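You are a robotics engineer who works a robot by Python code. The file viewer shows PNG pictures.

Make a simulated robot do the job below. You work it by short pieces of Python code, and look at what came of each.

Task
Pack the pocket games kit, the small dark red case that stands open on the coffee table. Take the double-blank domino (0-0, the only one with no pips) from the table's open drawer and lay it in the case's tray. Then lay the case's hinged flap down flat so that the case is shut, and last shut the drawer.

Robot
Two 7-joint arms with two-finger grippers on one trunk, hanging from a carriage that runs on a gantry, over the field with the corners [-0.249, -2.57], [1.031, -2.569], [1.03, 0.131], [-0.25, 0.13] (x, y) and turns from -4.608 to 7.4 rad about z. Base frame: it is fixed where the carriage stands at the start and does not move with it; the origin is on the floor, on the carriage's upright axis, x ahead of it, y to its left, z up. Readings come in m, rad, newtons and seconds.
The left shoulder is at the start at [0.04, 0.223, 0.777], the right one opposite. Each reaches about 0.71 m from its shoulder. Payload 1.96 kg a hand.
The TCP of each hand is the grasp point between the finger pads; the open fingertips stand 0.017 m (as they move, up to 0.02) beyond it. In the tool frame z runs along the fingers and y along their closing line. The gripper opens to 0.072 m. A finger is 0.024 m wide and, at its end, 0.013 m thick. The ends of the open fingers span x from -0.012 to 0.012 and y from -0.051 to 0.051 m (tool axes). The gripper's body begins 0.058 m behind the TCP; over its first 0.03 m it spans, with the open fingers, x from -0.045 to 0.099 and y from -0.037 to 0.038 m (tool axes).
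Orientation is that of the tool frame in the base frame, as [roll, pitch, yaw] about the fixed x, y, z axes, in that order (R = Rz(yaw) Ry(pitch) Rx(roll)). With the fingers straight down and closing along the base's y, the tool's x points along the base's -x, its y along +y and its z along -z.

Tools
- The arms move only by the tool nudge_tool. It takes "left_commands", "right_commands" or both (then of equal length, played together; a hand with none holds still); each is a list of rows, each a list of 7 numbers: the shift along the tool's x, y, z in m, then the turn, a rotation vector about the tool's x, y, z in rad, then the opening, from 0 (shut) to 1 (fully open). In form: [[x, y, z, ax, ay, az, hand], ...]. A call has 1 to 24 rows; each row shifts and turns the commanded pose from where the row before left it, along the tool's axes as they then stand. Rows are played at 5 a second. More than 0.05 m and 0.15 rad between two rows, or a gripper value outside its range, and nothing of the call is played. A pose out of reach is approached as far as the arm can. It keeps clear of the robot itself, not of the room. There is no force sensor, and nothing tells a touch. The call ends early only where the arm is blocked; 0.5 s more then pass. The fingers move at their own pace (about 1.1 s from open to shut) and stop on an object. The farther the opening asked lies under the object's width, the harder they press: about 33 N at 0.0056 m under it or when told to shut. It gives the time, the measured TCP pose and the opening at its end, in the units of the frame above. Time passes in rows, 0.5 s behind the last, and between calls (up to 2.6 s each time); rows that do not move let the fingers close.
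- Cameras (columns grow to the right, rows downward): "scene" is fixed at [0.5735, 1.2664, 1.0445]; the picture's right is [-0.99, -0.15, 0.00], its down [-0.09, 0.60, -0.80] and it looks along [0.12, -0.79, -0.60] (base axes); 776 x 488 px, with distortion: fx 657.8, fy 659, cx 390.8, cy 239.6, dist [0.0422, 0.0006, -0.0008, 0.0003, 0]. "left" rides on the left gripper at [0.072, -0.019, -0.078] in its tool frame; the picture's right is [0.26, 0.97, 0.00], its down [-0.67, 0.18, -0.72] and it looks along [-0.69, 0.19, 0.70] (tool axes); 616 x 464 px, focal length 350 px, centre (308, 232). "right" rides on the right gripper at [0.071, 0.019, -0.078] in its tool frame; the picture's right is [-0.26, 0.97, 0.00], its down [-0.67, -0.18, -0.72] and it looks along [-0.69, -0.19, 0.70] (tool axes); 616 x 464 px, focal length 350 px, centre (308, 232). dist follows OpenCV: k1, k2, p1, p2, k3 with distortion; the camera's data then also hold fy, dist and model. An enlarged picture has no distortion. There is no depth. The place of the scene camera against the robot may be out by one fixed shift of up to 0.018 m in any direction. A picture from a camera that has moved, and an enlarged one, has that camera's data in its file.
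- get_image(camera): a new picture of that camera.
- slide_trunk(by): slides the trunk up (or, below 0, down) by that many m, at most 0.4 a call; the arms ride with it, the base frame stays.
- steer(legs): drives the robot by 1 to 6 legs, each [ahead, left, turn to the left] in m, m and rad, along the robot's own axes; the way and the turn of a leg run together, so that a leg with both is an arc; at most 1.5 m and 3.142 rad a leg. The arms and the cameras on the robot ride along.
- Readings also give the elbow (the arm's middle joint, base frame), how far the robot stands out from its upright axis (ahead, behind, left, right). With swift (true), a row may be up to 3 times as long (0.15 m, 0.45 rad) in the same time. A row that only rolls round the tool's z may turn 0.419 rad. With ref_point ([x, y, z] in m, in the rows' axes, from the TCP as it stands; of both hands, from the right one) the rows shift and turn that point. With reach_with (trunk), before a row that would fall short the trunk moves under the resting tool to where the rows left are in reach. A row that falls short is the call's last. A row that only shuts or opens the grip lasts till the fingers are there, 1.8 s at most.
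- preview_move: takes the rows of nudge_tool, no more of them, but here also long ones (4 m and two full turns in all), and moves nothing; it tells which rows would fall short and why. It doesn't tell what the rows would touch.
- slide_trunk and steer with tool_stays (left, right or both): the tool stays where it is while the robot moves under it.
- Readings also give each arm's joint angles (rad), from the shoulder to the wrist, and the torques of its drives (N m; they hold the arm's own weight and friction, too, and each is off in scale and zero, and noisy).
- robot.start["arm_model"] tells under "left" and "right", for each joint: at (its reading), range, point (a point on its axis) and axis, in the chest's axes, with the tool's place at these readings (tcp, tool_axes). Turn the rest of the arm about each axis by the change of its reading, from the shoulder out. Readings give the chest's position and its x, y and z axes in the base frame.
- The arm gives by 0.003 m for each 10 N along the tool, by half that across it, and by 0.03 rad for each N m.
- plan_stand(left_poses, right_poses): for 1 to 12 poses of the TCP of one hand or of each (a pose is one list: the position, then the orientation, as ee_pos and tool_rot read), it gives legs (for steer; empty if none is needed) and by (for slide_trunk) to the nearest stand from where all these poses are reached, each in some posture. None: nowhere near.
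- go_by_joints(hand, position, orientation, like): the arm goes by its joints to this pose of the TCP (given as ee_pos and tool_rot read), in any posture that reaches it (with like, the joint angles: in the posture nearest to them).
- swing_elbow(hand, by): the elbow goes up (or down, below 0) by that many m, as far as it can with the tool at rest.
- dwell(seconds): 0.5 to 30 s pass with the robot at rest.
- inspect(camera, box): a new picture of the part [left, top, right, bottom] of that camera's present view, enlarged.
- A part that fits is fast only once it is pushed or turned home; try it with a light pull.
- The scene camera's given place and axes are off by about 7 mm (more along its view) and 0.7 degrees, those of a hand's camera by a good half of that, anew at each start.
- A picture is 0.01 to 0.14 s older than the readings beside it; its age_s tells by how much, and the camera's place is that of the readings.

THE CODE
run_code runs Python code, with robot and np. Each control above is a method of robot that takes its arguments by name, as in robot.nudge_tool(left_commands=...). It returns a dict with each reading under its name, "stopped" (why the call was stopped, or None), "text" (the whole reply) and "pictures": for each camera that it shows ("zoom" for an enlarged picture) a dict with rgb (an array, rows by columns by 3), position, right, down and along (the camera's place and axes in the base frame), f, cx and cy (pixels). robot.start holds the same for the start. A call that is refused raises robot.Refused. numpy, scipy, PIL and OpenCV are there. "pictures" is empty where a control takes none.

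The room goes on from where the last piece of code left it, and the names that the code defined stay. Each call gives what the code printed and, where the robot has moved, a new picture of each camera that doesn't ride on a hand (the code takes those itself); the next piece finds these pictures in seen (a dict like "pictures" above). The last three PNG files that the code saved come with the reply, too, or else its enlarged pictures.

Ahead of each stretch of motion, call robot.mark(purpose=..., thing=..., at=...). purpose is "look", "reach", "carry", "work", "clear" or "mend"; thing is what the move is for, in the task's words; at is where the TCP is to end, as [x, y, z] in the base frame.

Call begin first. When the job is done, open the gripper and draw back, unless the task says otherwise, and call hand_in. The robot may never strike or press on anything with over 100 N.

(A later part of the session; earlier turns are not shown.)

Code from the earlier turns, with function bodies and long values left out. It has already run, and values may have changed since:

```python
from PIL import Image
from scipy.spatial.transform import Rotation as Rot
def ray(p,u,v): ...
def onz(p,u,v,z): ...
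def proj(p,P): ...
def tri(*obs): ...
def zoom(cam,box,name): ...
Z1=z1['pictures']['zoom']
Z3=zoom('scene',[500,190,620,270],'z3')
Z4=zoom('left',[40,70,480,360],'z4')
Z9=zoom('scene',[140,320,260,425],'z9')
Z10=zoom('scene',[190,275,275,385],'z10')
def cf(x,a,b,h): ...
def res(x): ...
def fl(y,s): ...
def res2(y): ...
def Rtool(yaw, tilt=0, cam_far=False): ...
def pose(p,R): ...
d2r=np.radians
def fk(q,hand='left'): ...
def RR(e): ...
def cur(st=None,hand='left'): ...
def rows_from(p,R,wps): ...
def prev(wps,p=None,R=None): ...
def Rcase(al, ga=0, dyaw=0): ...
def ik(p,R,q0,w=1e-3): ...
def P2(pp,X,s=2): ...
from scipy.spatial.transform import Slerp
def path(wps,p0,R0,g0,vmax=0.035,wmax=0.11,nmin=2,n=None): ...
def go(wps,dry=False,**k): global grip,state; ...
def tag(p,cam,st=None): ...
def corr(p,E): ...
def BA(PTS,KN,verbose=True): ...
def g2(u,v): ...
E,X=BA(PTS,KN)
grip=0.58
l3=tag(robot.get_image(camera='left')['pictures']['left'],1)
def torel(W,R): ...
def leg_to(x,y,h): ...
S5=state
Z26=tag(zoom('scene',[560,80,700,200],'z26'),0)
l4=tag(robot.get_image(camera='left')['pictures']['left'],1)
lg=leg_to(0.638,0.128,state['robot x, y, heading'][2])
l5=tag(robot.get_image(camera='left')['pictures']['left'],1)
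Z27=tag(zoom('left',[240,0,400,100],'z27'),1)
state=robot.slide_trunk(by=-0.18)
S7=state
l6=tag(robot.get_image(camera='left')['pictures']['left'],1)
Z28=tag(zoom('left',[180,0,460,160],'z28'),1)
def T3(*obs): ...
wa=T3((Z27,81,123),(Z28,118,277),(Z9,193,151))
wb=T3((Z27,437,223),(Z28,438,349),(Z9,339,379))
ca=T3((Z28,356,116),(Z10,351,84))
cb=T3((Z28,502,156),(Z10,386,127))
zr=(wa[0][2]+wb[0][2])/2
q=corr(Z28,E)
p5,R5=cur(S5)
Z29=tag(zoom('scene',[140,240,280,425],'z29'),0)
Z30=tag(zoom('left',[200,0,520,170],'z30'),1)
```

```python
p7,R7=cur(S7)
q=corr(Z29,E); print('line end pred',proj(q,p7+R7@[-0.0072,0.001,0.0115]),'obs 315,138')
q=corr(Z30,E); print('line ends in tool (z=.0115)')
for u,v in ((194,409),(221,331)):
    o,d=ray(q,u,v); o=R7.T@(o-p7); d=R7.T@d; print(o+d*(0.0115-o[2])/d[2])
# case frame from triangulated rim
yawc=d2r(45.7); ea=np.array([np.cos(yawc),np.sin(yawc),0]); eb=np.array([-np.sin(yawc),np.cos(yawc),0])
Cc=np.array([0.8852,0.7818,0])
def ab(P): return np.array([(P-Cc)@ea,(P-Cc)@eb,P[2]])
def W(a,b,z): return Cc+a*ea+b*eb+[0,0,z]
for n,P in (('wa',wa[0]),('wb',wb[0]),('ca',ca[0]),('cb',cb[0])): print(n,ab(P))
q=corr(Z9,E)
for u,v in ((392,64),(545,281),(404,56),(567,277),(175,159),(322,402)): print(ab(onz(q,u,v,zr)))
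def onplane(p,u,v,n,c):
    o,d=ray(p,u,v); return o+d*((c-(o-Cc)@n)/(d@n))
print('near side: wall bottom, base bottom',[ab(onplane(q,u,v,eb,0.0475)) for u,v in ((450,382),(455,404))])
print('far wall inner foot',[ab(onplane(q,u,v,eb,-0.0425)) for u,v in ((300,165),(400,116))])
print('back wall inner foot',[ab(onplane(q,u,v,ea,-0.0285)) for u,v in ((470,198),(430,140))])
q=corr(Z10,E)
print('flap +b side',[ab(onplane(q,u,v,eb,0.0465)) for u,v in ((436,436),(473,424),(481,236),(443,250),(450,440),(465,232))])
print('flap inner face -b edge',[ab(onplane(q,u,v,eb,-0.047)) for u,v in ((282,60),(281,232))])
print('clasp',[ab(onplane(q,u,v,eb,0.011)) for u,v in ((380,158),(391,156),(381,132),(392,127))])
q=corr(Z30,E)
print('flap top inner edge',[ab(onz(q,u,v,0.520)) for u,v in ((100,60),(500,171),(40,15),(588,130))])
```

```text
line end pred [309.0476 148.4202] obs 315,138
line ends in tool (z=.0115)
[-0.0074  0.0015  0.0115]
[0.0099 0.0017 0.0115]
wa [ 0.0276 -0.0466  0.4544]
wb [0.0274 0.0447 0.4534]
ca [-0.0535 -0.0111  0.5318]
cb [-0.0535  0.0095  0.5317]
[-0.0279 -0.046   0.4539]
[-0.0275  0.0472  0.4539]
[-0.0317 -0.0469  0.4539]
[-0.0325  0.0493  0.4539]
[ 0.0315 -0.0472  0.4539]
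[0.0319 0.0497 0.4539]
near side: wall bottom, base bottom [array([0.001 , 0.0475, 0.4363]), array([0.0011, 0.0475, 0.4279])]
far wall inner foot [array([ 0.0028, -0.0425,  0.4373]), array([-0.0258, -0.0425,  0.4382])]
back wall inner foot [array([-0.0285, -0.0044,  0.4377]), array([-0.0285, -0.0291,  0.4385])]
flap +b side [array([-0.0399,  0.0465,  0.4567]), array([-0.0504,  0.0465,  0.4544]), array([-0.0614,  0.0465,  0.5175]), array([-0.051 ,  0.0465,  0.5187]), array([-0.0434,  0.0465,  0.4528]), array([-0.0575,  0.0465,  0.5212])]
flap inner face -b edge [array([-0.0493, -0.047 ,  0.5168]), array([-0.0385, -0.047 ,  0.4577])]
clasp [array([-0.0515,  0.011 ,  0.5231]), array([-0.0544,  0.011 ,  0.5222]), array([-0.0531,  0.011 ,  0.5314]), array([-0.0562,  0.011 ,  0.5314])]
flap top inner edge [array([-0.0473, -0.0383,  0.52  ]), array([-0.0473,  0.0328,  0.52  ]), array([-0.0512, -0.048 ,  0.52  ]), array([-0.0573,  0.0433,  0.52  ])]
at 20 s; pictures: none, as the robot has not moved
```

```python
def localfix(p,u,v,P):
    q=corr(p,E); o,d=ray(q,u,v); w=P-o; return w-(w@d)*d
sh=localfix(Z29,315,138,p7+R7@[-0.0074,0.0015,0.0115]); print(sh)
print('S5',localfix(Z26,333,302,p5+R5@[-0.0074,0.0015,0.0115]),localfix(Z26,381,282,p5+R5@[0.0099,0.0015,0.0115]))
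def C2(p):
    q=corr(p,E)
    if p['cam']==0: q['position']=q['position']+sh
    return q
def T4(*obs): return tri(*[(C2(p),u,v) for p,u,v in obs])
wa=T4((Z28,118,277),(Z9,193,151)); wb=T4((Z28,438,349),(Z9,339,379)); ca=T4((Z28,356,116),(Z10,351,84)); cb=T4((Z28,502,156),(Z10,386,127))
for n,P in (('wa',wa),('wb',wb),('ca',ca),('cb',cb)): print(n,ab(P[0]),P[1])
zr=(wa[0][2]+wb[0][2])/2
q=C2(Z9)
print([ab(onz(q,u,v,zr)) for u,v in ((392,64),(545,281),(193,151),(339,379))])
bc=(ab(wa[0])[1]+ab(wb[0])[1])/2; ac=ab(wa[0])[0]-0.0277
print('centre',ac,bc)
print('near side: wall bottom, base bottom',[ab(onplane(q,u,v,eb,bc+0.0485)) for u,v in ((450,382),(455,404))])
print('far wall inner foot',[ab(onplane(q,u,v,eb,bc-0.0428)) for u,v in ((300,165),(400,116))])
q=C2(Z28); print('-b wall inner/outer',ab(onz(q,149,120,zr)),ab(onz(q,124,120,zr-0.001)),' +b',ab(onz(q,470,255,zr)),ab(onz(q,489,260,zr-0.001)))
print('now',ab(p7))
```

```text
[ 0.0015  0.004  -0.0031]
S5 [ 0.0014 -0.0002 -0.0002] [ 0.0016 -0.0004  0.0001]
wa [ 0.03   -0.0474  0.4485] [0.0004, 0.0004]
wb [0.0293 0.0455 0.4486] [0.0001, 0.0001]
ca [-0.051  -0.0107  0.5269] [0.0005, 0.0005]
cb [-0.051   0.0106  0.5274] [0.0003, 0.0003]
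[array([-0.0246, -0.0466,  0.4485]), array([-0.0242,  0.0469,  0.4485]), array([ 0.0302, -0.0478,  0.4485]), array([0.0294, 0.0453, 0.4485])]
centre 0.0022784110776361242 -0.0009815832952331759
near side: wall bottom, base bottom [array([0.0045, 0.0475, 0.4312]), array([0.0046, 0.0475, 0.4228])]
far wall inner foot [array([ 0.006 , -0.0438,  0.4312]), array([-0.0226, -0.0438,  0.4321])]
-b wall inner/outer [-0.0128 -0.0442  0.4485] [-0.0109 -0.05    0.4475]  +b [-0.0003  0.0422  0.4485] [0.0002 0.0481 0.4475]
now [-0.014  -0.0139  0.5632]
at 20 s; pictures: none, as the robot has not moved
```

```python
Rp=Rtool(yawc,0)
robot.mark(purpose='carry',thing='double-blank domino',at=list(map(float,W(0.003,-0.002,0.453))))
go([(W(0.001,-0.003,0.53),Rp,grip),(W(0.003,-0.002,0.482),Rp,grip)],vmax=0.018)
S8=state; p8,R8=cur(); print(ab(p8))
l7=tag(robot.get_image(camera='left')['pictures']['left'],1); Image.fromarray(l7['rgb']).save('l7.png')
Z31=tag(zoom('scene',[130,240,290,425],'z31'),0)
```

```text
6 rows; stopped None pos [0.888  0.7827 0.4803] err [-0.0007  0.0001 -0.0017] [-0.1447 -0.0664  0.0561] w 0.0499 chest [0.6417, 0.1217, 0.8204] q [2.466, 1.447, -0.979, 0.843, -0.131, -0.824, -0.346]
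[ 0.0026 -0.0014  0.4803]
at 22 s; pictures: scene, l7.png, z31.png
```

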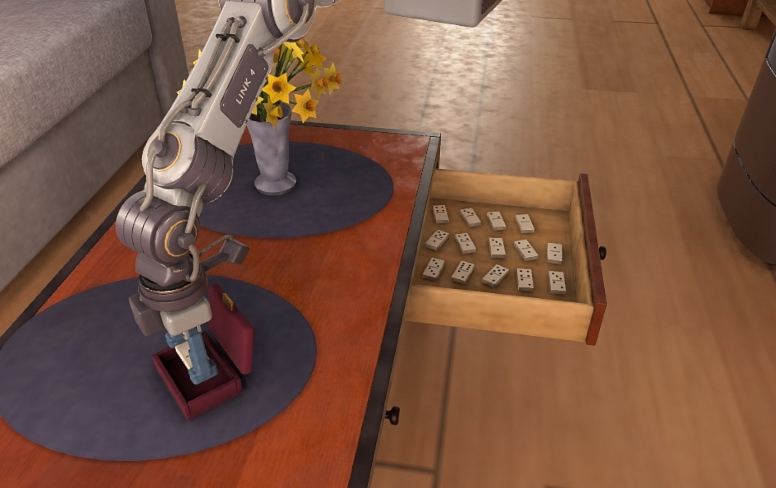

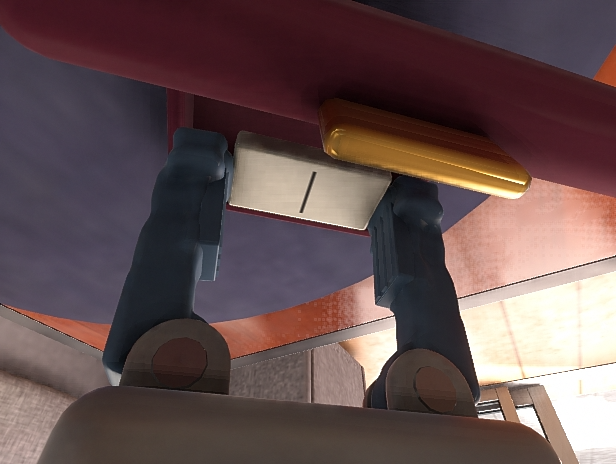

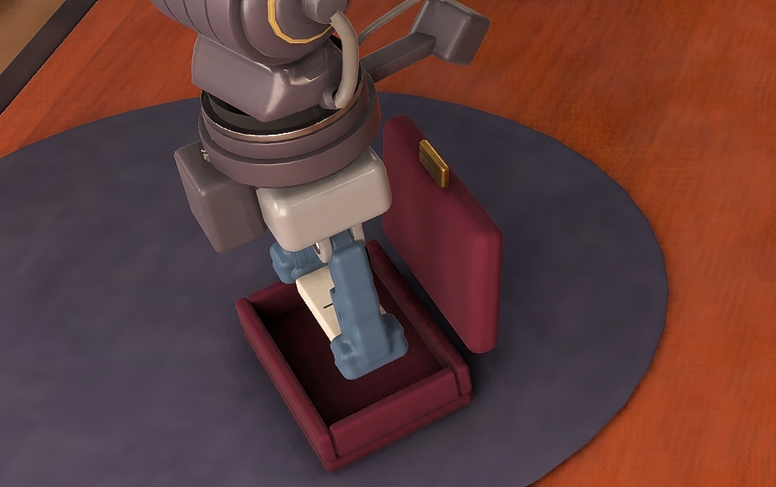

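```python
Z32=tag(zoom('left',[140,70,300,190],'z32'),1)
q=C2(l7)
print('wall -b outer',ab(onz(q,166,100,0.4475)),'inner',ab(onz(q,194,105,0.447)))
print('front wall outer',ab(onz(q,240,212,0.4478)),ab(onz(q,362,236,0.4478)))
print('domino ends',[ab(onz(q,u,v,p8[2]-0.0115)) for u,v in ((229,203),(367,229),(235,146),(391,176))])
print('finger outer',[ab(onz(q,u,v,p8[2]-0.016)) for u,v in ((174,133),(438,186))])
print('clasp',[ab(onz(q,u,v,0.527)) for u,v in ((333,145),(526,184))], T4((l7,338,143),(Z28,356,116)))
q=C2(Z31); print('line end pred',proj(q,p8+R8@[-0.0074,0.0015,0.0115]),'obs 324,307')
print('cam corners',[R8.T@(onplane(q,u,v,eb,ab(p8)[1]-0.009)-p8) for u,v in ((440,60),(470,65),(490,22),(452,5))])
```

```text
wall -b outer [-0.0051 -0.0495  0.4475] inner [-0.0054 -0.0408  0.447 ]
front wall outer [ 0.0376 -0.0204  0.4478] [0.038  0.0345 0.4478]
domino ends [array([ 0.0143, -0.0239,  0.4688]), array([0.0138, 0.0248, 0.4688]), array([-0.0081, -0.0244,  0.4688]), array([-0.0099,  0.0233,  0.4688])]
finger outer [array([-0.0048, -0.0426,  0.4643]), array([-0.0072,  0.0422,  0.4643])]
clasp [array([-0.0497, -0.0109,  0.527 ]), array([-0.0505,  0.0102,  0.527 ])] (array([0.8574, 0.7374, 0.5289]), [0.0002, 0.0002])
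line end pred [325.8154 308.5478] obs 324,307
cam corners [array([ 0.0681, -0.0092, -0.0865]), array([ 0.0809, -0.0091, -0.0774]), array([ 0.0932, -0.0092, -0.0956]), array([ 0.0777, -0.0092, -0.112 ])]
at 22 s; pictures: z32.png
```

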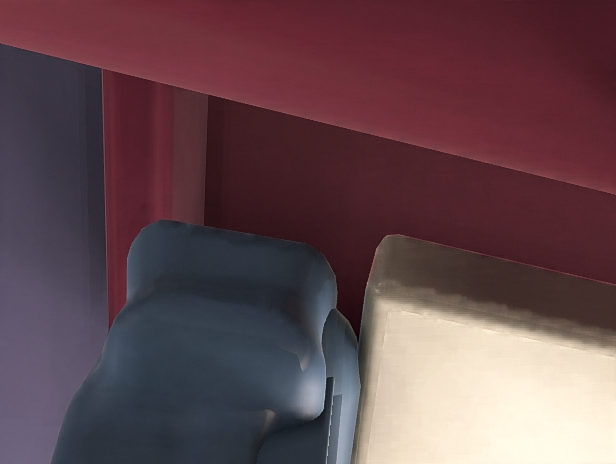

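```python
q=C2(Z32)
print('outer',ab(onz(q,104,120,0.4475)),'inner top',ab(onz(q,171,120,0.4475)),'inner foot',ab(onz(q,206,130,0.4312)),ab(onz(q,204,215,0.4312)))
a8=ab(p8)[0]
for x in (0.010,0.012):
    print(x,'finger -b',[ab(onplane(q,u,v,ea,a8-x)) for u,v in ((128,255),(127,290),(336,285))])
Z33=tag(zoom('left',[340,140,500,260],'z33'),1)
q=C2(l7)
for x in (0.010,0.012):
    print(x,'finger +b',[ab(onplane(q,u,v,ea,a8-x)) for u,v in ((438,186),(443,213),(394,205))])
q=C2(Z30); print('Z30 walls', [ab(onz(q,u,v,0.4475))[1] for u,v in ((67,140),(85,140),(95,140),(375,215),(394,215))])
q=C2(Z31); print('scene: near finger outer foot', [ab(onz(q,u,v,p8[2]-0.0175)) for u,v in ((352,379),(404,355))])
```

```text
outer [-0.0049 -0.0492  0.4475] inner top [-0.0063 -0.0437  0.4475] inner foot [ 0.0029 -0.0443  0.4312] [ 0.0122 -0.0442  0.4312]
0.01 finger -b [array([-0.0074, -0.0414,  0.4696]), array([-0.0074, -0.0403,  0.4738]), array([-0.0074, -0.0268,  0.4675])]
0.012 finger -b [array([-0.0094, -0.0406,  0.4726]), array([-0.0094, -0.0396,  0.4766]), array([-0.0094, -0.0265,  0.4705])]
0.01 finger +b [array([-0.0074,  0.042 ,  0.4646]), array([-0.0074,  0.0398,  0.4783]), array([-0.0074,  0.0235,  0.4795])]
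0.012 finger +b [array([-0.0094,  0.04  ,  0.4677]), array([-0.0094,  0.0379,  0.4809]), array([-0.0094,  0.0222,  0.482 ])]
Z30 walls [np.float64(-0.04979611516258161), np.float64(-0.04495191126609017), np.float64(-0.042261481962027794), np.float64(0.04214902998107473), np.float64(0.04766073242777141)]
scene: near finger outer foot [array([0.0157, 0.039 , 0.4628]), array([-0.0078,  0.0398,  0.4628])]
at 22 s; pictures: z33.png
```

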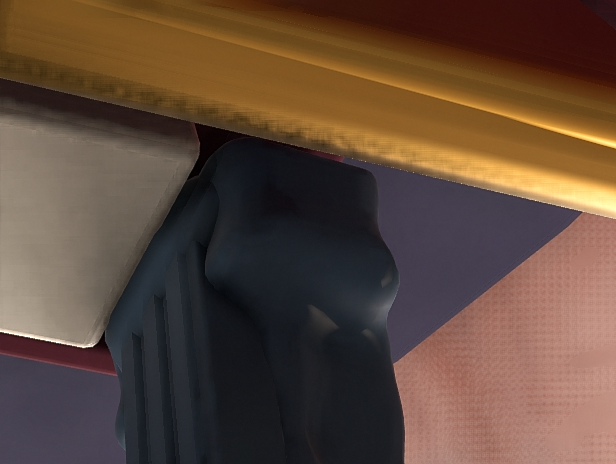

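```python
go([(W(0.003,-0.0019,0.4527),Rp,grip)],n=4)
S9=state; p9,R9=cur(); print(ab(p9))
l8=tag(robot.get_image(camera='left')['pictures']['left'],1); Image.fromarray(l8['rgb']).save('l8.png')
Z34=tag(zoom('scene',[130,240,290,425],'z34'),0)
Z35=tag(zoom('scene',[140,320,260,425],'z35'),0)
```

```text
4 rows; stopped None pos [0.8891 0.7816 0.4535] err [ 0.0004 -0.001   0.0008] [ 0.2258  0.0673 -0.0011] w 0.0499 chest [0.6418, 0.1232, 0.815] q [2.0, 1.513, -0.389, 0.777, 0.059, -0.813, -0.503]
[ 0.0026 -0.0029  0.4535]
at 24 s; pictures: scene, l8.png, z34.png, z35.png
```

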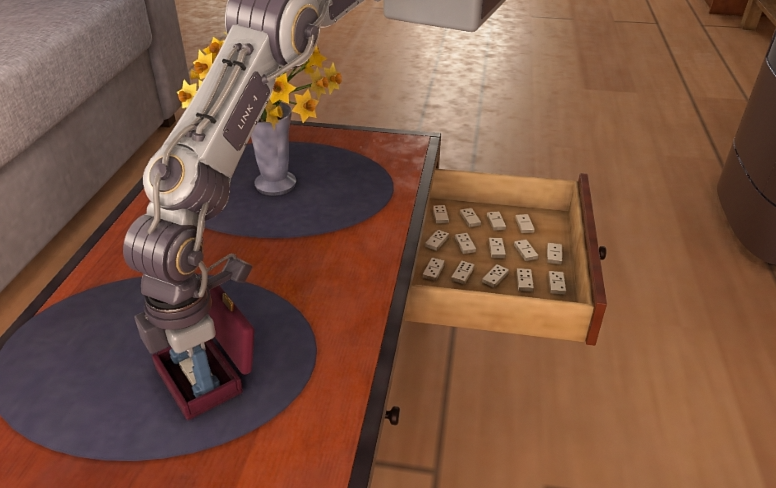

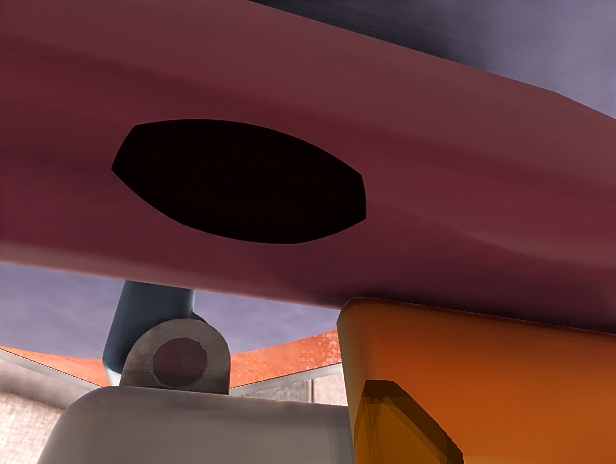

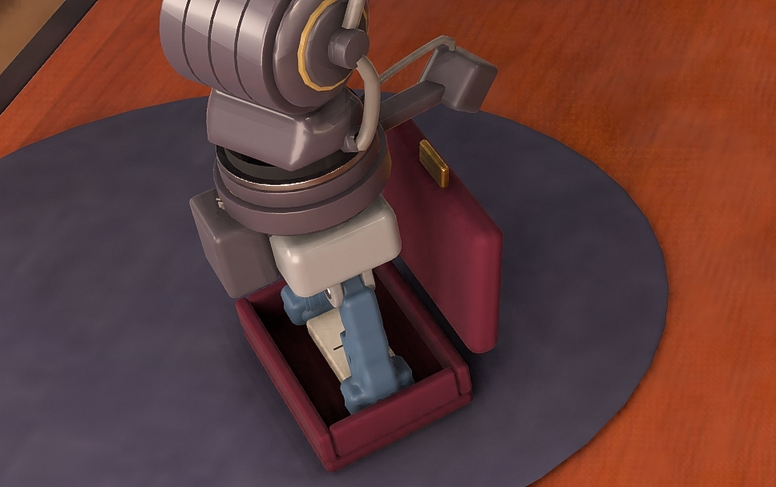

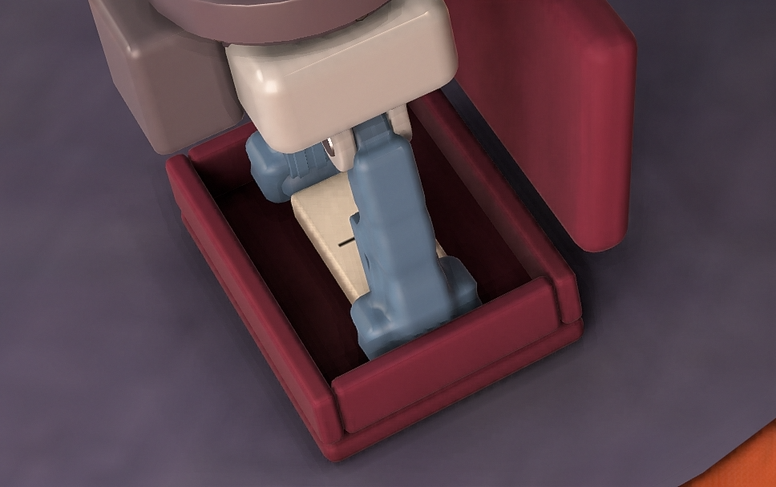

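```python
robot.mark(purpose='clear',thing='double-blank domino',at=list(map(float,W(0.003,-0.002,0.4525))))
state=robot.nudge_tool(left_commands=[[0,0.0007,0.0008,0,0,0,0.745]]); grip=0.745
print(state['left_gripper_width'],ab(cur()[0]),state['stopped'])
Z36=tag(zoom('scene',[140,320,260,425],'z36'),0)
```

```text
0.0536 [ 0.0048 -0.002   0.4532] None
at 25 s; pictures: scene, z36.png
```

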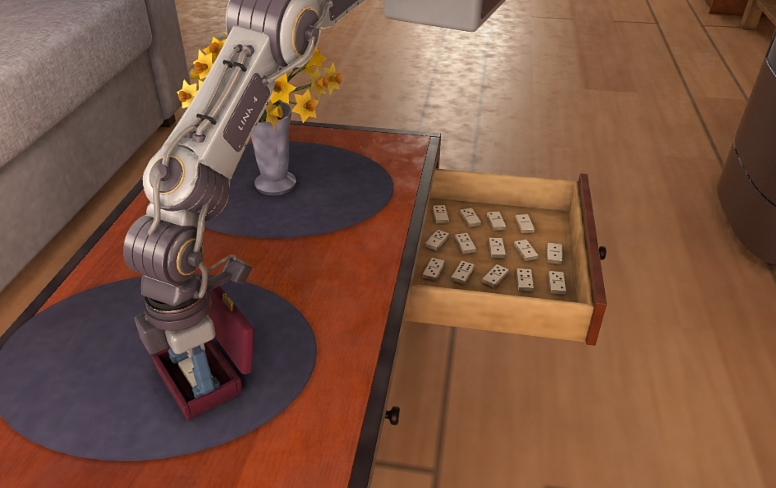

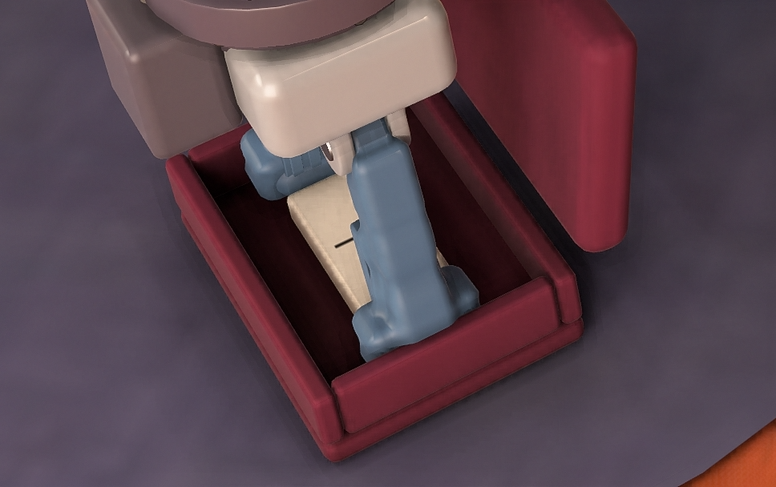

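```python
def Ry_(deg): return Rtool(yawc+d2r(deg),0)
Hh=np.array([-0.0348,0.448])
def flap_pose(th,rK,w):
    th=d2r(th); K=Hh+rK*np.array([np.cos(th),np.sin(th)])+0.013*np.array([-np.sin(th),np.cos(th)])
    return W(K[0]+w/2,-0.001,K[1]+0.0195)
up=[(W(0.0045,-0.002,0.485),Rp,0.745),(W(0.002,-0.002,0.53),Ry_(22),0.68),(W(-0.018,-0.001,0.56),Ry_(60),0.6),(W(-0.051,-0.001,0.558),Ry_(90),0.56)]
go(up,dry=True,vmax=0.014,wmax=0.125)
cl=[(flap_pose(t,r,w),Ry_(90),w/0.072) for t,r,w in ((100,0.055,0.04),(80,0.055,0.04),(60,0.052,0.04),(40,0.045,0.042),(20,0.035,0.05),(0,0.035,0.056))]
print([ab(c[0]) for c in cl])
print(prev(up+cl))
```

```text
16 every row is in reach
[array([-0.0372, -0.001 ,  0.5194]), array([-0.0181, -0.001 ,  0.5239]), array([-0.0001, -0.001 ,  0.519 ]), array([ 0.0123, -0.001 ,  0.5064]), array([ 0.0186, -0.001 ,  0.4917]), array([ 0.0282, -0.001 ,  0.4805])]
every row is in reach
at 25 s; pictures: scene
```

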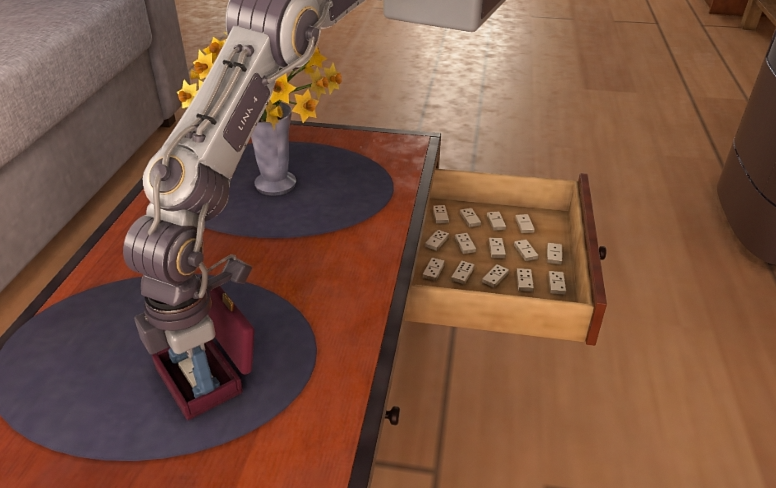

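```python
robot.mark(purpose='reach',thing="the case's hinged flap",at=list(map(float,W(-0.051,-0.001,0.52))))
go(up,vmax=0.014,wmax=0.125)
S10=state; print(ab(cur()[0]))
l9=tag(robot.get_image(camera='left')['pictures']['left'],1); Image.fromarray(l9['rgb']).save('l9.png')
Z37=tag(zoom('scene',[130,230,300,425],'z37'),0)
```

```text
16 rows; stopped None pos [0.8501 0.7441 0.5569] err [-0.0002 -0.0005 -0.0011] [ 0.2294 -0.2238  0.0104] w 0.0399 chest [0.6401, 0.1211, 0.8156] q [2.663, 1.054, -1.571, 1.382, -0.599, -0.609, 1.435]
[-0.0515 -0.0012  0.5569]
at 29 s; pictures: scene, l9.png, z37.png
```

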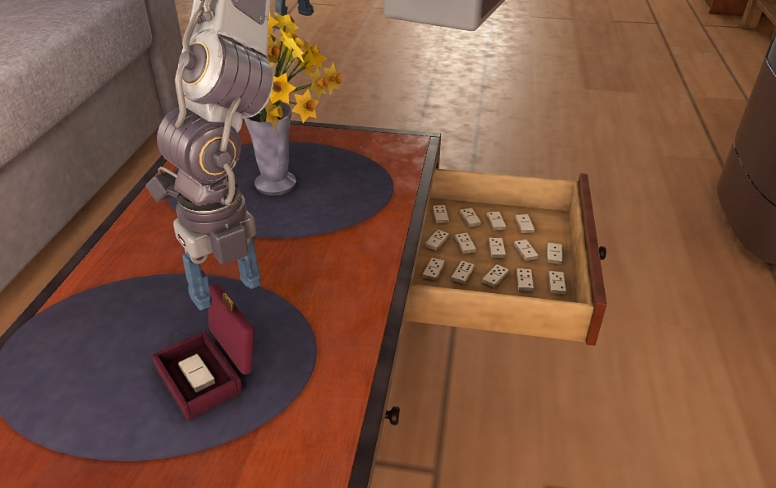

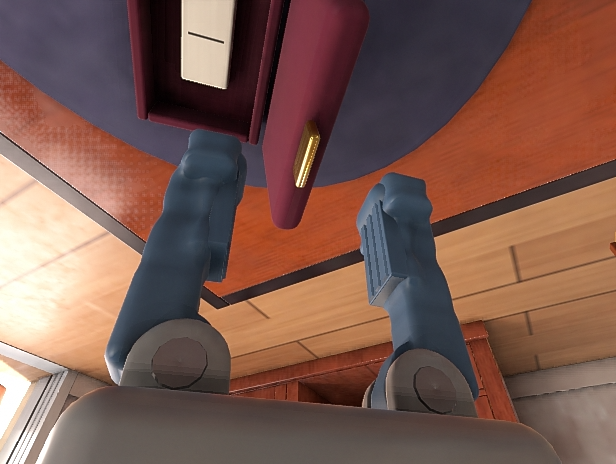

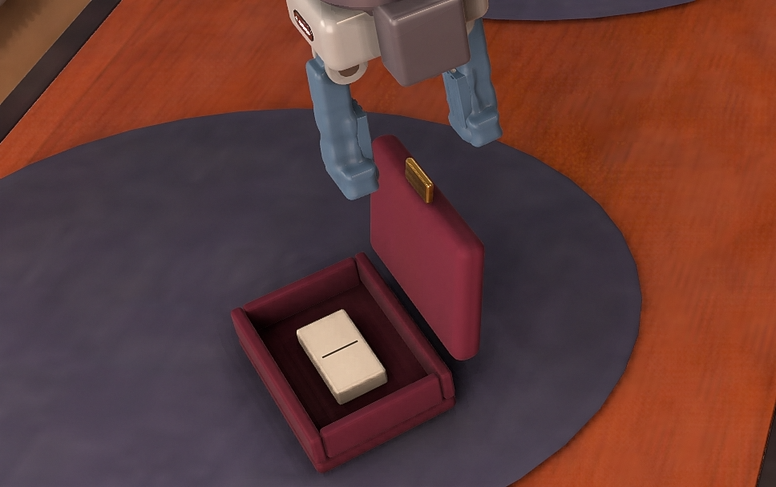

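```python
Rf=Ry_(90)
robot.mark(purpose='work',thing="the case's hinged flap",at=list(map(float,flap_pose(0,0.035,0.056))))
w1=[(W(-0.049,-0.001,0.53),Rf,0.56),(W(-0.04,-0.001,0.5205),Rf,0.56)]+[(flap_pose(t,r,0.04),Rf,0.56) for t,r in ((80,0.053),(65,0.052),(52,0.049))]
go(w1,vmax=0.0095)
S11=state; print(ab(cur()[0]))
l10=tag(robot.get_image(camera='left')['pictures']['left'],1); Image.fromarray(l10['rgb']).save('l10.png')
Z38=tag(zoom('scene',[130,230,300,425],'z38'),0)
```

```text
11 rows; stopped None pos [0.8883 0.7854 0.5153] err [-0.0012  0.0006  0.0012] [-0.1099  0.4279 -0.1035] w 0.0405 chest [0.6401, 0.1211, 0.8157] q [2.576, 1.33, -1.271, 0.916, -0.401, -0.829, 1.435]
[0.0047 0.0003 0.5153]
at 31 s; pictures: scene, l10.png, z38.png
```

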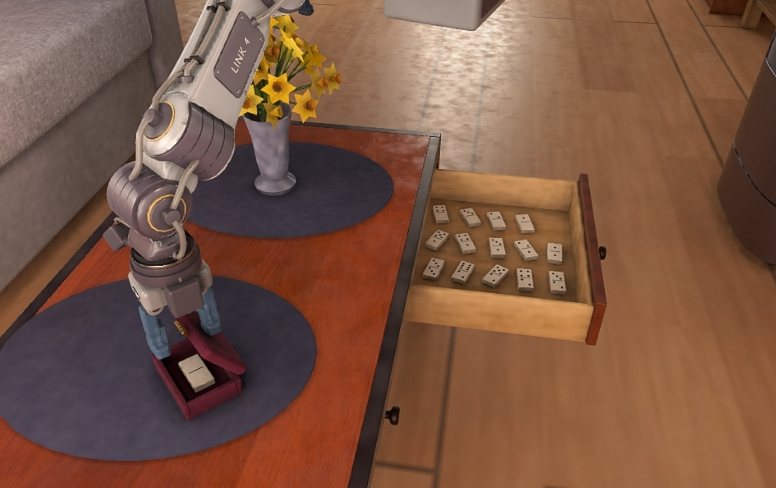

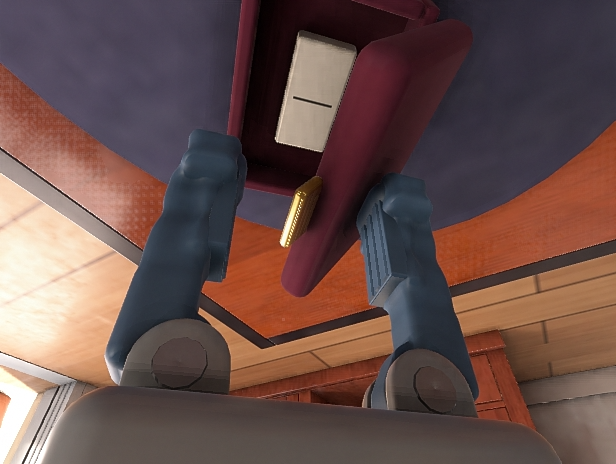

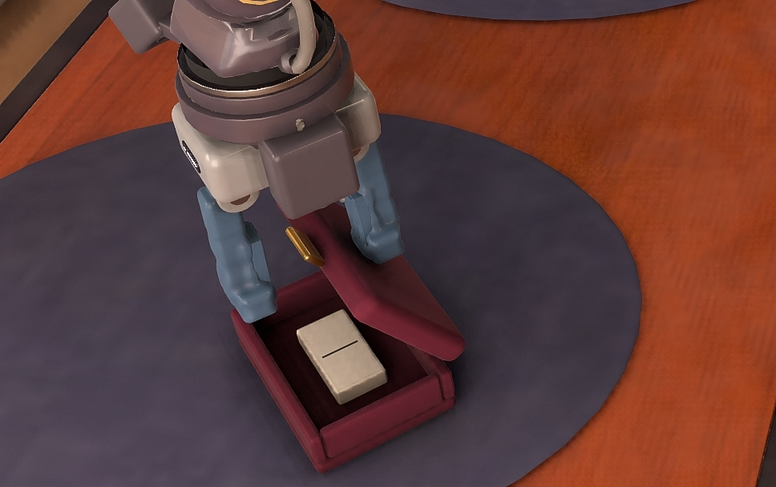

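```python
for pp,obs in ((l9,((311,137),(300,185))),(l10,((300,193),(285,245)))):
    q=C2(pp)
    for (u,v),b in zip(obs,(-0.0105,0.0105)):
        P=ab(onplane(q,u,v,eb,b)); d=np.array([P[0],P[2]])-Hh; print(P,np.linalg.norm(d),np.degrees(np.arctan2(d[1],d[0])))
print(T4((l10,300,193),(Z38,288,229)),ab(T4((l10,300,193),(Z38,288,229))[0]),ab(T4((l10,285,245),(Z38,309,258))[0]))
q=C2(Z38); print('flap side',[ab(onplane(q,u,v,eb,0.047)) for u,v in ((358,320),(380,302),(448,360),(464,345))])
w2=[(flap_pose(t,r,0.04),Rf,0.56) for t,r in ((40,0.048),(28,0.047),(16,0.046),(6,0.046))]+[(flap_pose(0,0.046,0.04)-[0,0,0.0012],Rf,0.56)]
print([ab(w[0]) for w in w2]); go(w2,dry=True,vmax=0.007)
```

```text
[-0.0524 -0.0105  0.5269] 0.08088216076289675 102.56254199147628
[-0.0538  0.0105  0.5267] 0.08094600954458214 103.54423685264246
[ 0.0085 -0.0105  0.5174] 0.08183747453684519 58.04601789682173
[0.0081 0.0105 0.5181] 0.0821885087251798 58.50725054219948
(array([0.8992, 0.7808, 0.5175]), [0.0005, 0.0005]) [ 0.009  -0.0107  0.5175] [0.0085 0.0116 0.5169]
flap side [array([0.0037, 0.047 , 0.5044]), array([-0.0073,  0.047 ,  0.5087]), array([-0.0318,  0.047 ,  0.4544]), array([-0.0406,  0.047 ,  0.4588])]
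[array([ 0.0136, -0.001 ,  0.5083]), array([ 0.0206, -0.001 ,  0.501 ]), array([ 0.0258, -0.001 ,  0.4927]), array([ 0.0296, -0.001 ,  0.4852]), array([ 0.0312, -0.001 ,  0.4793])]
8 every row is in reach
at 31 s; pictures: scene
```

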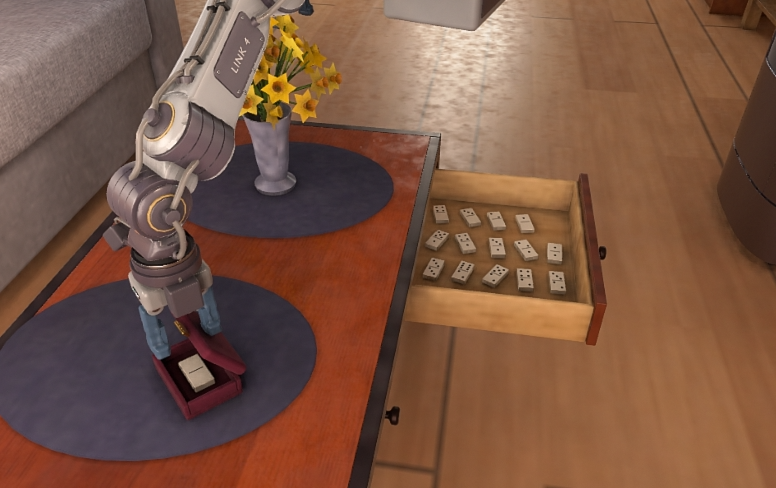

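```python
w2[-1]=(flap_pose(0,0.046,0.04)-[0,0,0.0006],Rf,0.56)
go(w2,vmax=0.007)
S12=state; print(ab(cur()[0]),state['left_joint torques'])
l11=tag(robot.get_image(camera='left')['pictures']['left'],1); Image.fromarray(l11['rgb']).save('l11.png')
Z39=tag(zoom('scene',[140,320,260,425],'z39'),0)
```

```text
8 rows; stopped None pos [0.9093 0.802  0.4828] err [ 0.0016 -0.0014  0.0029] [-0.3085  0.0603  0.1819] w 0.0405 chest [0.641, 0.1226, 0.8107] q [1.264, 1.484, 0.286, 0.529, -0.042, -1.023, 1.182]
[ 0.0313 -0.0031  0.4828] [0.68, 4.2, 0.43, -3.92, 0.37, 0.69, -0.13]
at 34 s; pictures: scene, l11.png, z39.png
```

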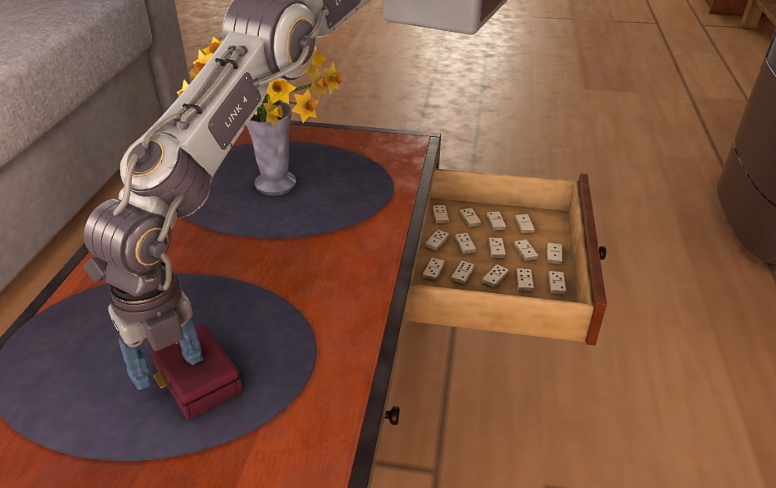

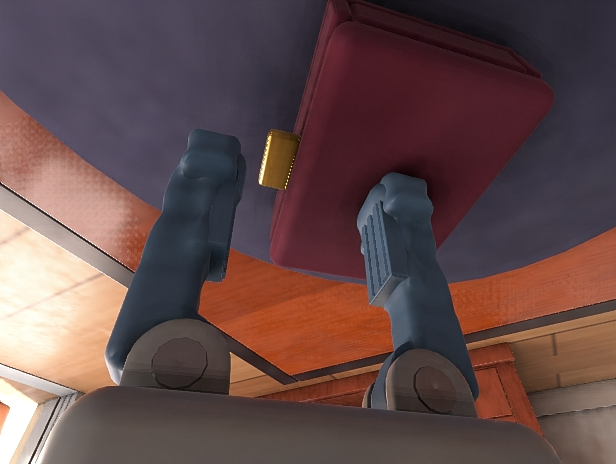

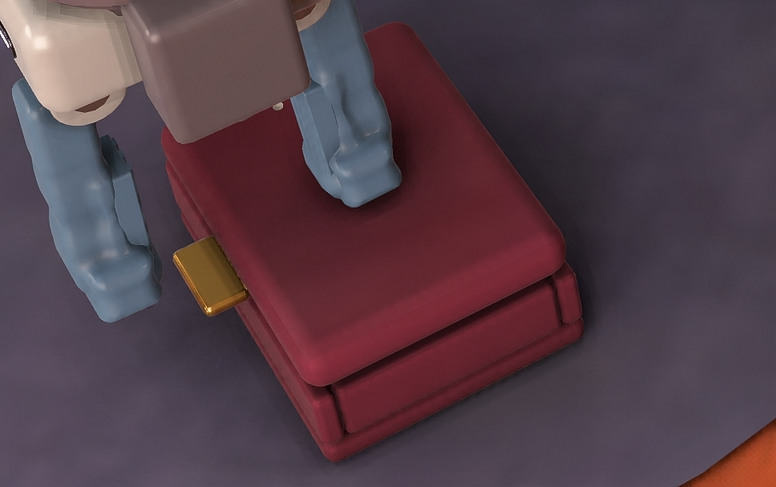

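```python
print(state['left_elbow'])
robot.mark(purpose='clear',thing="the case's hinged flap",at=[0.835,0.765,0.57])
w3=[(W(0.029,-0.003,0.505),Rf,0.56),([0.885,0.785,0.55],Ry_(68),0.7),([0.835,0.765,0.57],Ry_(35),0.85)]
go(w3,vmax=0.02,wmax=0.125)
S13=state; print(state['left_elbow'],state['left_joint torques'])
l12=tag(robot.get_image(camera='left')['pictures']['left'],1); Image.fromarray(l12['rgb']).save('l12.png')
Z40=tag(zoom('scene',[140,315,260,425],'z40'),0)
Z41=tag(zoom('scene',[340,290,460,470],'z41'),0)
```

```text
[0.8239, 0.5716, 0.7755]
10 rows; stopped None pos [0.8715 0.7816 0.5552] err [ 0.0365  0.0166 -0.0148] [-0.2248 -0.1584 23.0396] w 0.0564 chest [0.6415, 0.1225, 0.8108] q [1.108, 1.552, -0.557, 0.182, -1.452, -0.534, 1.873]
[0.7885, 0.5854, 0.7944] [0.76, 7.55, 0.4, -2.5, 0.09, -0.13, -0.07]
at 36 s; pictures: scene, l12.png, z40.png, z41.png
```

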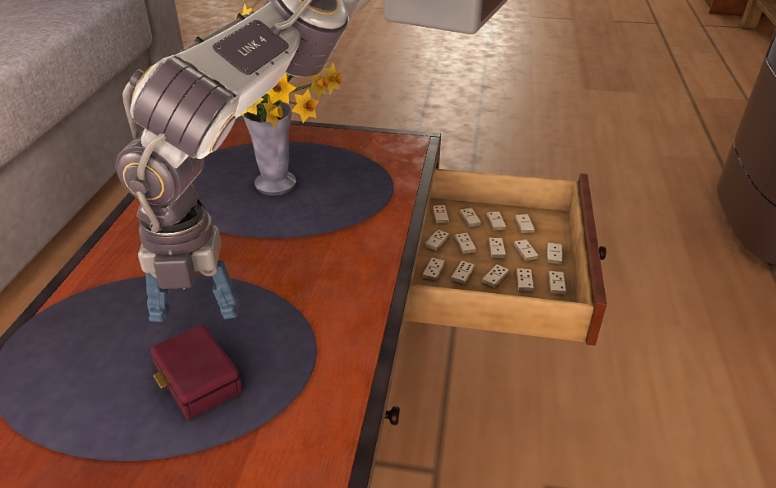

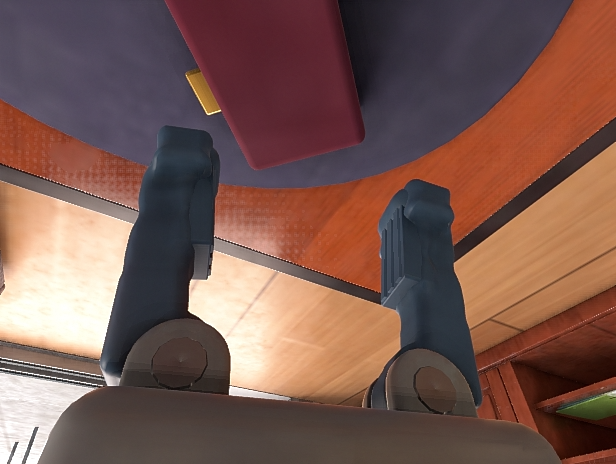

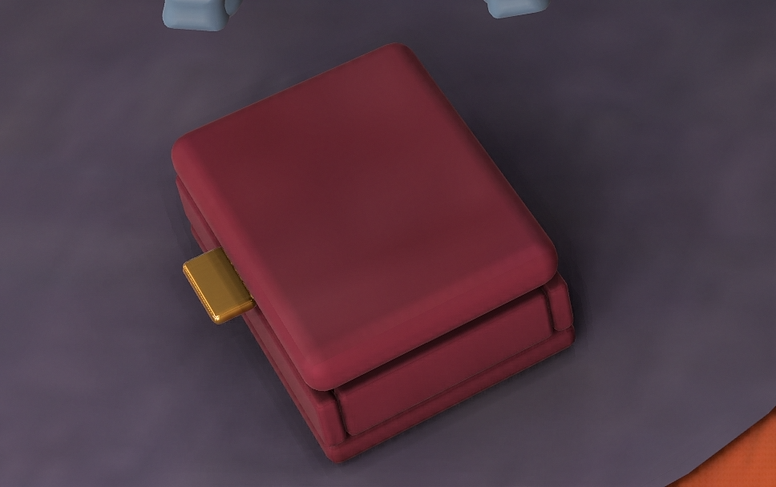

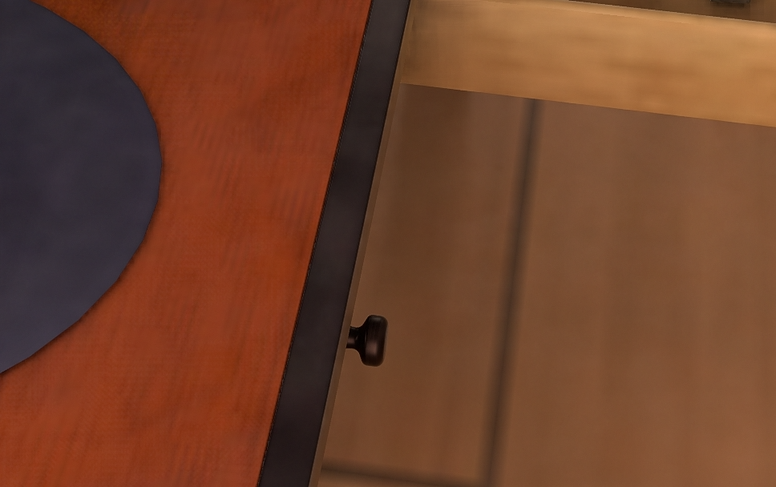

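```python
print(state['text'])
Z42=tag(zoom('scene',[140,320,260,425],'z42'),0)
a=np.concatenate([Z39['rgb'][200:480,150:600],Z42['rgb'][200:480,150:600]],1); Image.fromarray(a).resize((1800,560),Image.LANCZOS).save('cmp.png')
print('knob2',T3((Z41,381,341),(l3,557,310),(l4,191,90)),T3((Z41,381,341),(l3,557,310)))
print('knob1',T3((Z3,662,382),(Z4,355,125)))
q=corr(Z41,E); q3=corr(Z3,E)
def ony(p,u,v,y):
    o,d=ray(p,u,v); return o+d*(y-o[1])/d[1]
def onx(p,u,v,x):
    o,d=ray(p,u,v); return o+d*(x-o[0])/d[0]
print('knob faces at z .342',onz(q,387,341,0.342),onz(q3,669,382,0.342))
print('table edge',[onz(q,u,v,0.42) for u,v in ((409,5),(309,480))])
print('panel outer top', [onz(corr(Z1,E),u,v,0.3841) for u,v in ((578,24),(628,365))])
```

```text
time_s: 35.8
left_ee_pos: [0.8715, 0.7816, 0.5552]
left_tool_rot: [-3.139, -0.004, -1.331]
left_gripper_width: 0.0564
left_joint angles: [1.108, 1.552, -0.557, 0.182, -1.452, -0.534, 1.873]
left_joint torques: [0.76, 7.55, 0.4, -2.5, 0.09, -0.13, -0.07]
left_elbow: [0.7885, 0.5854, 0.7944]
left hand out of reach, approached as far as the arm can: row 7 (row 7: joint 5 at its end (1 is at the shoulder); short by 0.014 m and 0.122 rad)
right_ee_pos: [0.95, 0.084, 0.6365]
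right_tool_rot: [3.141, 0.0, 2.879]
right_gripper_width: 0.072
right_joint angles: [2.208, -0.161, 1.161, 1.709, 0.965, -0.555, 0.339]
right_joint torques: [7.29, 3.6, 4.89, -3.84, 0.06, 0.02, -0.03]
right_elbow: [0.8429, -0.094, 0.9547]
left joints allow a turn about the tool's z of: [4.887, -1.047]
trunk travel left (down, up): [-0.133, 0.707]
robot x, y, heading: [0.6406, 0.1197, -0.261]
stands out: [0.354, 0.094, 0.743, 0.281]
chest position: [0.6415, 0.1225, 0.8108]
chest axes: [[0.9658, -0.2593, 0.0], [0.2593, 0.9658, 0.0], [0.0, 0.0, 1.0]]
knob2 (array([0.6547, 0.7283, 0.3399]), [0.0044, 0.0037, 0.0053]) (array([0.6524, 0.7242, 0.3378]), [0.0018, 0.0018])
knob1 (array([0.351 , 0.3317, 0.342 ]), [0.0012, 0.0012])
knob faces at z .342 [0.6474 0.728  0.342 ] [0.3482 0.3326 0.342 ]
table edge [array([0.6597, 0.5738, 0.42  ]), array([0.6597, 0.8597, 0.42  ])]
panel outer top [array([0.374 , 0.1462, 0.3841]), array([0.3734, 0.5126, 0.3841])]
at 36 s; pictures: z42.png, cmp.png
```

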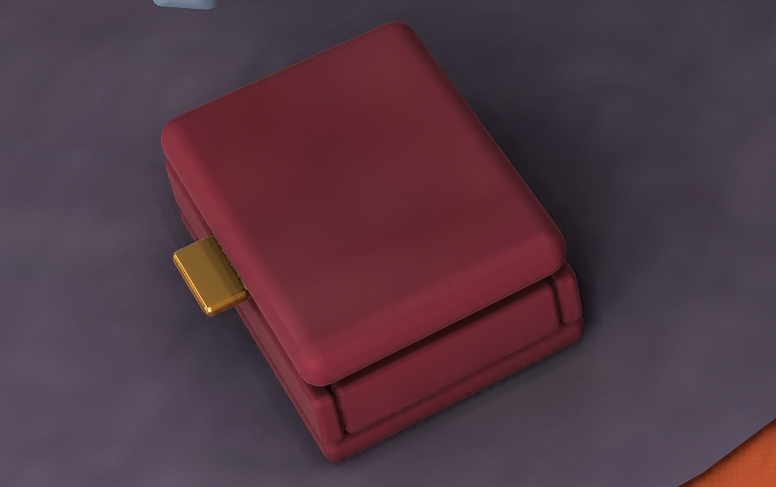

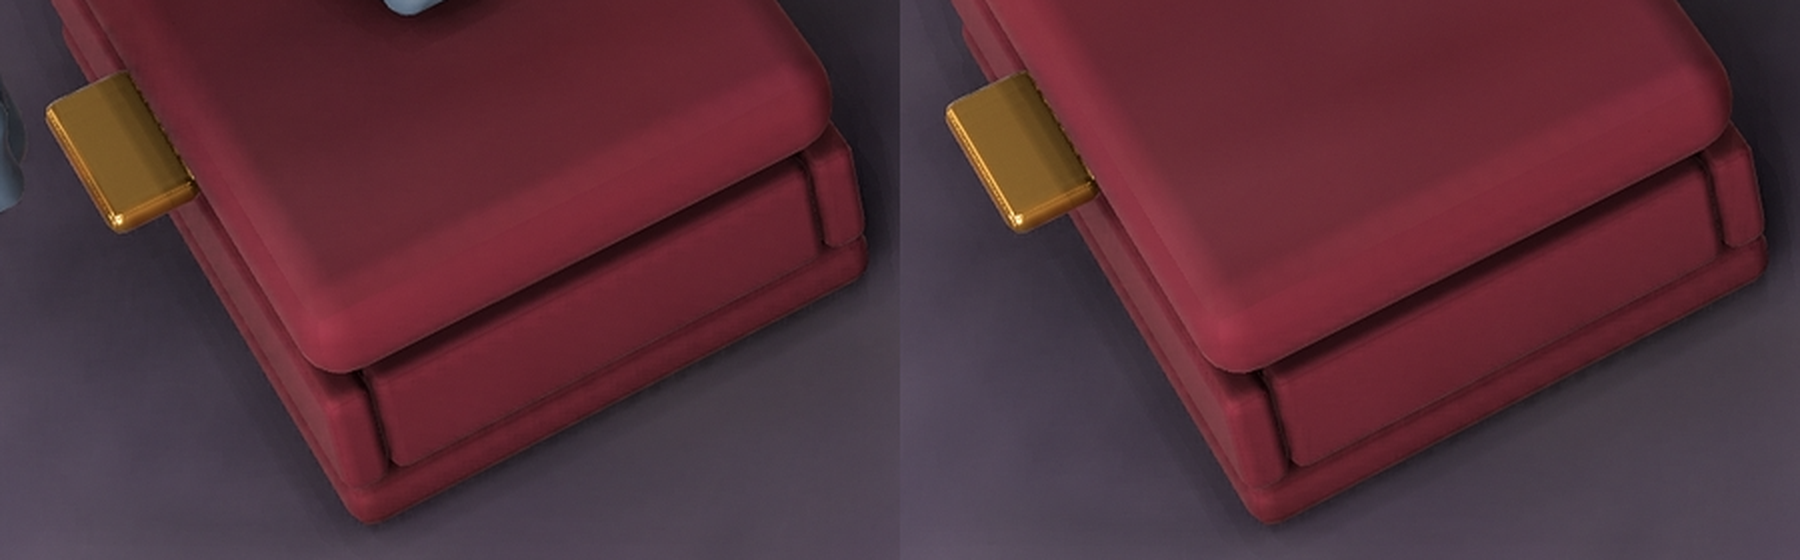

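```python
Rpush=Rtool(0,-d2r(48)); print(Rpush)
ctip=Rpush@np.array([-0.011,0,0.0165]); print('contact from TCP',ctip)
def push_tcp(xface): return np.array([xface,0.331,0.345])-ctip
hd=state['robot x, y, heading'][2]; Rz=Rot.from_euler('z',-hd).as_matrix()
q=np.array([1.2,0.1,0,1.5,0,-1.2,0])
for xf in (0.33,0.374,0.5,0.675):
    q,e=ik(Rz@(push_tcp(xf)-[0.075,0.12,0.811]),Rz@Rpush,q); print(xf,q.round(2),round(e,5),Rz.T@fk(q)[2][3]+[0.075,0.12,0.811])
robot.mark(purpose='reach',thing='drawer',at=list(map(float,push_tcp(0.36))))
state=robot.steer(legs=[leg_to(0.075,0.12,hd)]); print(state['text'])
```

```text
[[-0.6691  0.      0.7431]
 [ 0.      1.      0.    ]
 [-0.7431  0.     -0.6691]]
contact from TCP [ 0.0196  0.     -0.0029]
0.33 [ 1.02  0.21  0.09  1.94 -0.05  1.75 -0.  ] 2e-05 [0.3804 0.3213 0.6533]
0.374 [ 1.13  0.22  0.07  1.92 -0.05  1.61 -0.  ] 0.0 [0.3971 0.3219 0.6783]
0.5 [ 1.35  0.25  0.02  1.71 -0.04  1.19 -0.  ] 0.0 [0.4202 0.325  0.7297]
0.675 [ 1.29  0.25  0.04  0.98 -0.02  0.52  0.02] 1e-05 [0.4148 0.3258 0.7145]
time_s: 39.7
left_ee_pos: [0.2981, 0.7822, 0.5555]
left_tool_rot: [-3.137, -0.002, -1.326]
left_gripper_width: 0.0564
left_joint angles: [1.108, 1.552, -0.557, 0.182, -1.452, -0.536, 1.873]
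left_joint torques: [0.15, 7.23, 0.24, -2.68, 0.03, -0.11, -0.04]
left_elbow: [0.2139, 0.5846, 0.7942]
right_ee_pos: [0.3804, 0.0854, 0.6361]
right_tool_rot: [3.141, -0.001, 2.884]
right_gripper_width: 0.072
right_joint angles: [2.208, -0.161, 1.161, 1.709, 0.965, -0.553, 0.339]
right_joint torques: [7.67, 4.01, 4.8, -3.88, 0.03, -0.02, -0.06]
right_elbow: [0.2724, -0.0949, 0.955]
trunk travel left (down, up): [-0.134, 0.706]
robot x, y, heading: [0.0693, 0.1209, -0.256]
stands out: [0.354, 0.094, 0.743, 0.281]
chest position: [0.0709, 0.1219, 0.8113]
chest axes: [[0.9674, -0.2532, 0.0003], [0.2532, 0.9674, 0.0001], [-0.0003, 0.0, 1.0]]
at 40 s; pictures: scene
```

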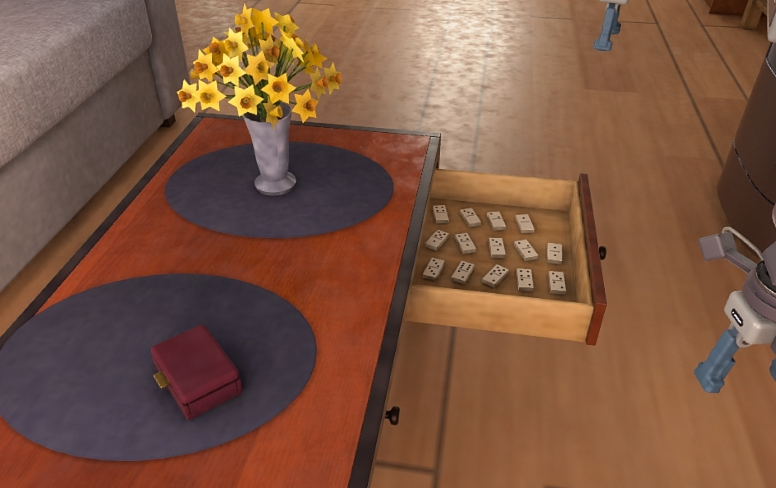

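```python
grip=0.0564/0.072
ch=np.array(state['chest position']); hd=state['robot x, y, heading'][2]; Rz=Rot.from_euler('z',-hd).as_matrix()
pre=push_tcp(0.325)+[0,0,0.012]
qs=np.array(state['left_joint angles']); qg,e=ik(Rz@(pre-ch),Rz@Rpush,np.array([1.02,0.21,0.09,1.94,-0.05,1.75,0])); print(pre,qg,e)
for t in np.linspace(0,1,11):
    a,Rr,pts=fk(qs+(qg-qs)*t); print(round(t,1),Rz.T@a+ch,Rz.T@Rr[:,2],Rz.T@pts[3]+ch)
p,R=cur()
Rm=Slerp([0,1],Rot.from_matrix([R,Rpush]))(0.5).as_matrix()
wn=[([0.285,0.56,0.44],Rm,grip),(pre,Rpush,grip)]
go(wn,dry=True,vmax=0.04,wmax=0.125)
```

```text
[0.3054 0.331  0.3599] [ 1.0506  0.2059  0.0918  1.9976 -0.0455  1.7724 -0.007 ] 4.318584350086369e-07
0.0 [0.2971 0.7823 0.5552] [ 0.0031 -0.0015 -1.    ] [0.2134 0.5844 0.7946]
0.1 [0.3614 0.7649 0.5091] [ 0.2348 -0.0378 -0.9713] [0.2442 0.575  0.7773]
0.2 [0.4118 0.7427 0.4658] [ 0.4154 -0.0309 -0.9091] [0.2732 0.5608 0.7601]
0.3 [0.4453 0.714  0.4236] [ 0.5395  0.0123 -0.8419] [0.2996 0.5421 0.7431]
0.4 [0.4608 0.6773 0.3831] [ 0.6124  0.0763 -0.7868] [0.3231 0.5191 0.7267]
0.5 [0.4592 0.6317 0.3476] [ 0.6471  0.1432 -0.7488] [0.3431 0.4925 0.7114]
0.6 [0.4428 0.578  0.3212] [ 0.6608  0.1961 -0.7245] [0.3593 0.4626 0.6973]
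0.7 [0.4154 0.5183 0.3078] [ 0.671   0.2204 -0.708 ] [0.3712 0.4302 0.6849]
0.8 [0.3811 0.4554 0.3097] [ 0.6895  0.2031 -0.6952] [0.3787 0.3957 0.6745]
0.9 [0.3436 0.3922 0.3274] [ 0.7176  0.1322 -0.6838] [0.3817 0.36   0.6662]
1.0 [0.3054 0.331  0.3599] [ 0.7431 -0.     -0.6691] [0.3802 0.3237 0.6603]
17 every row is in reach
at 40 s; pictures: scene
```

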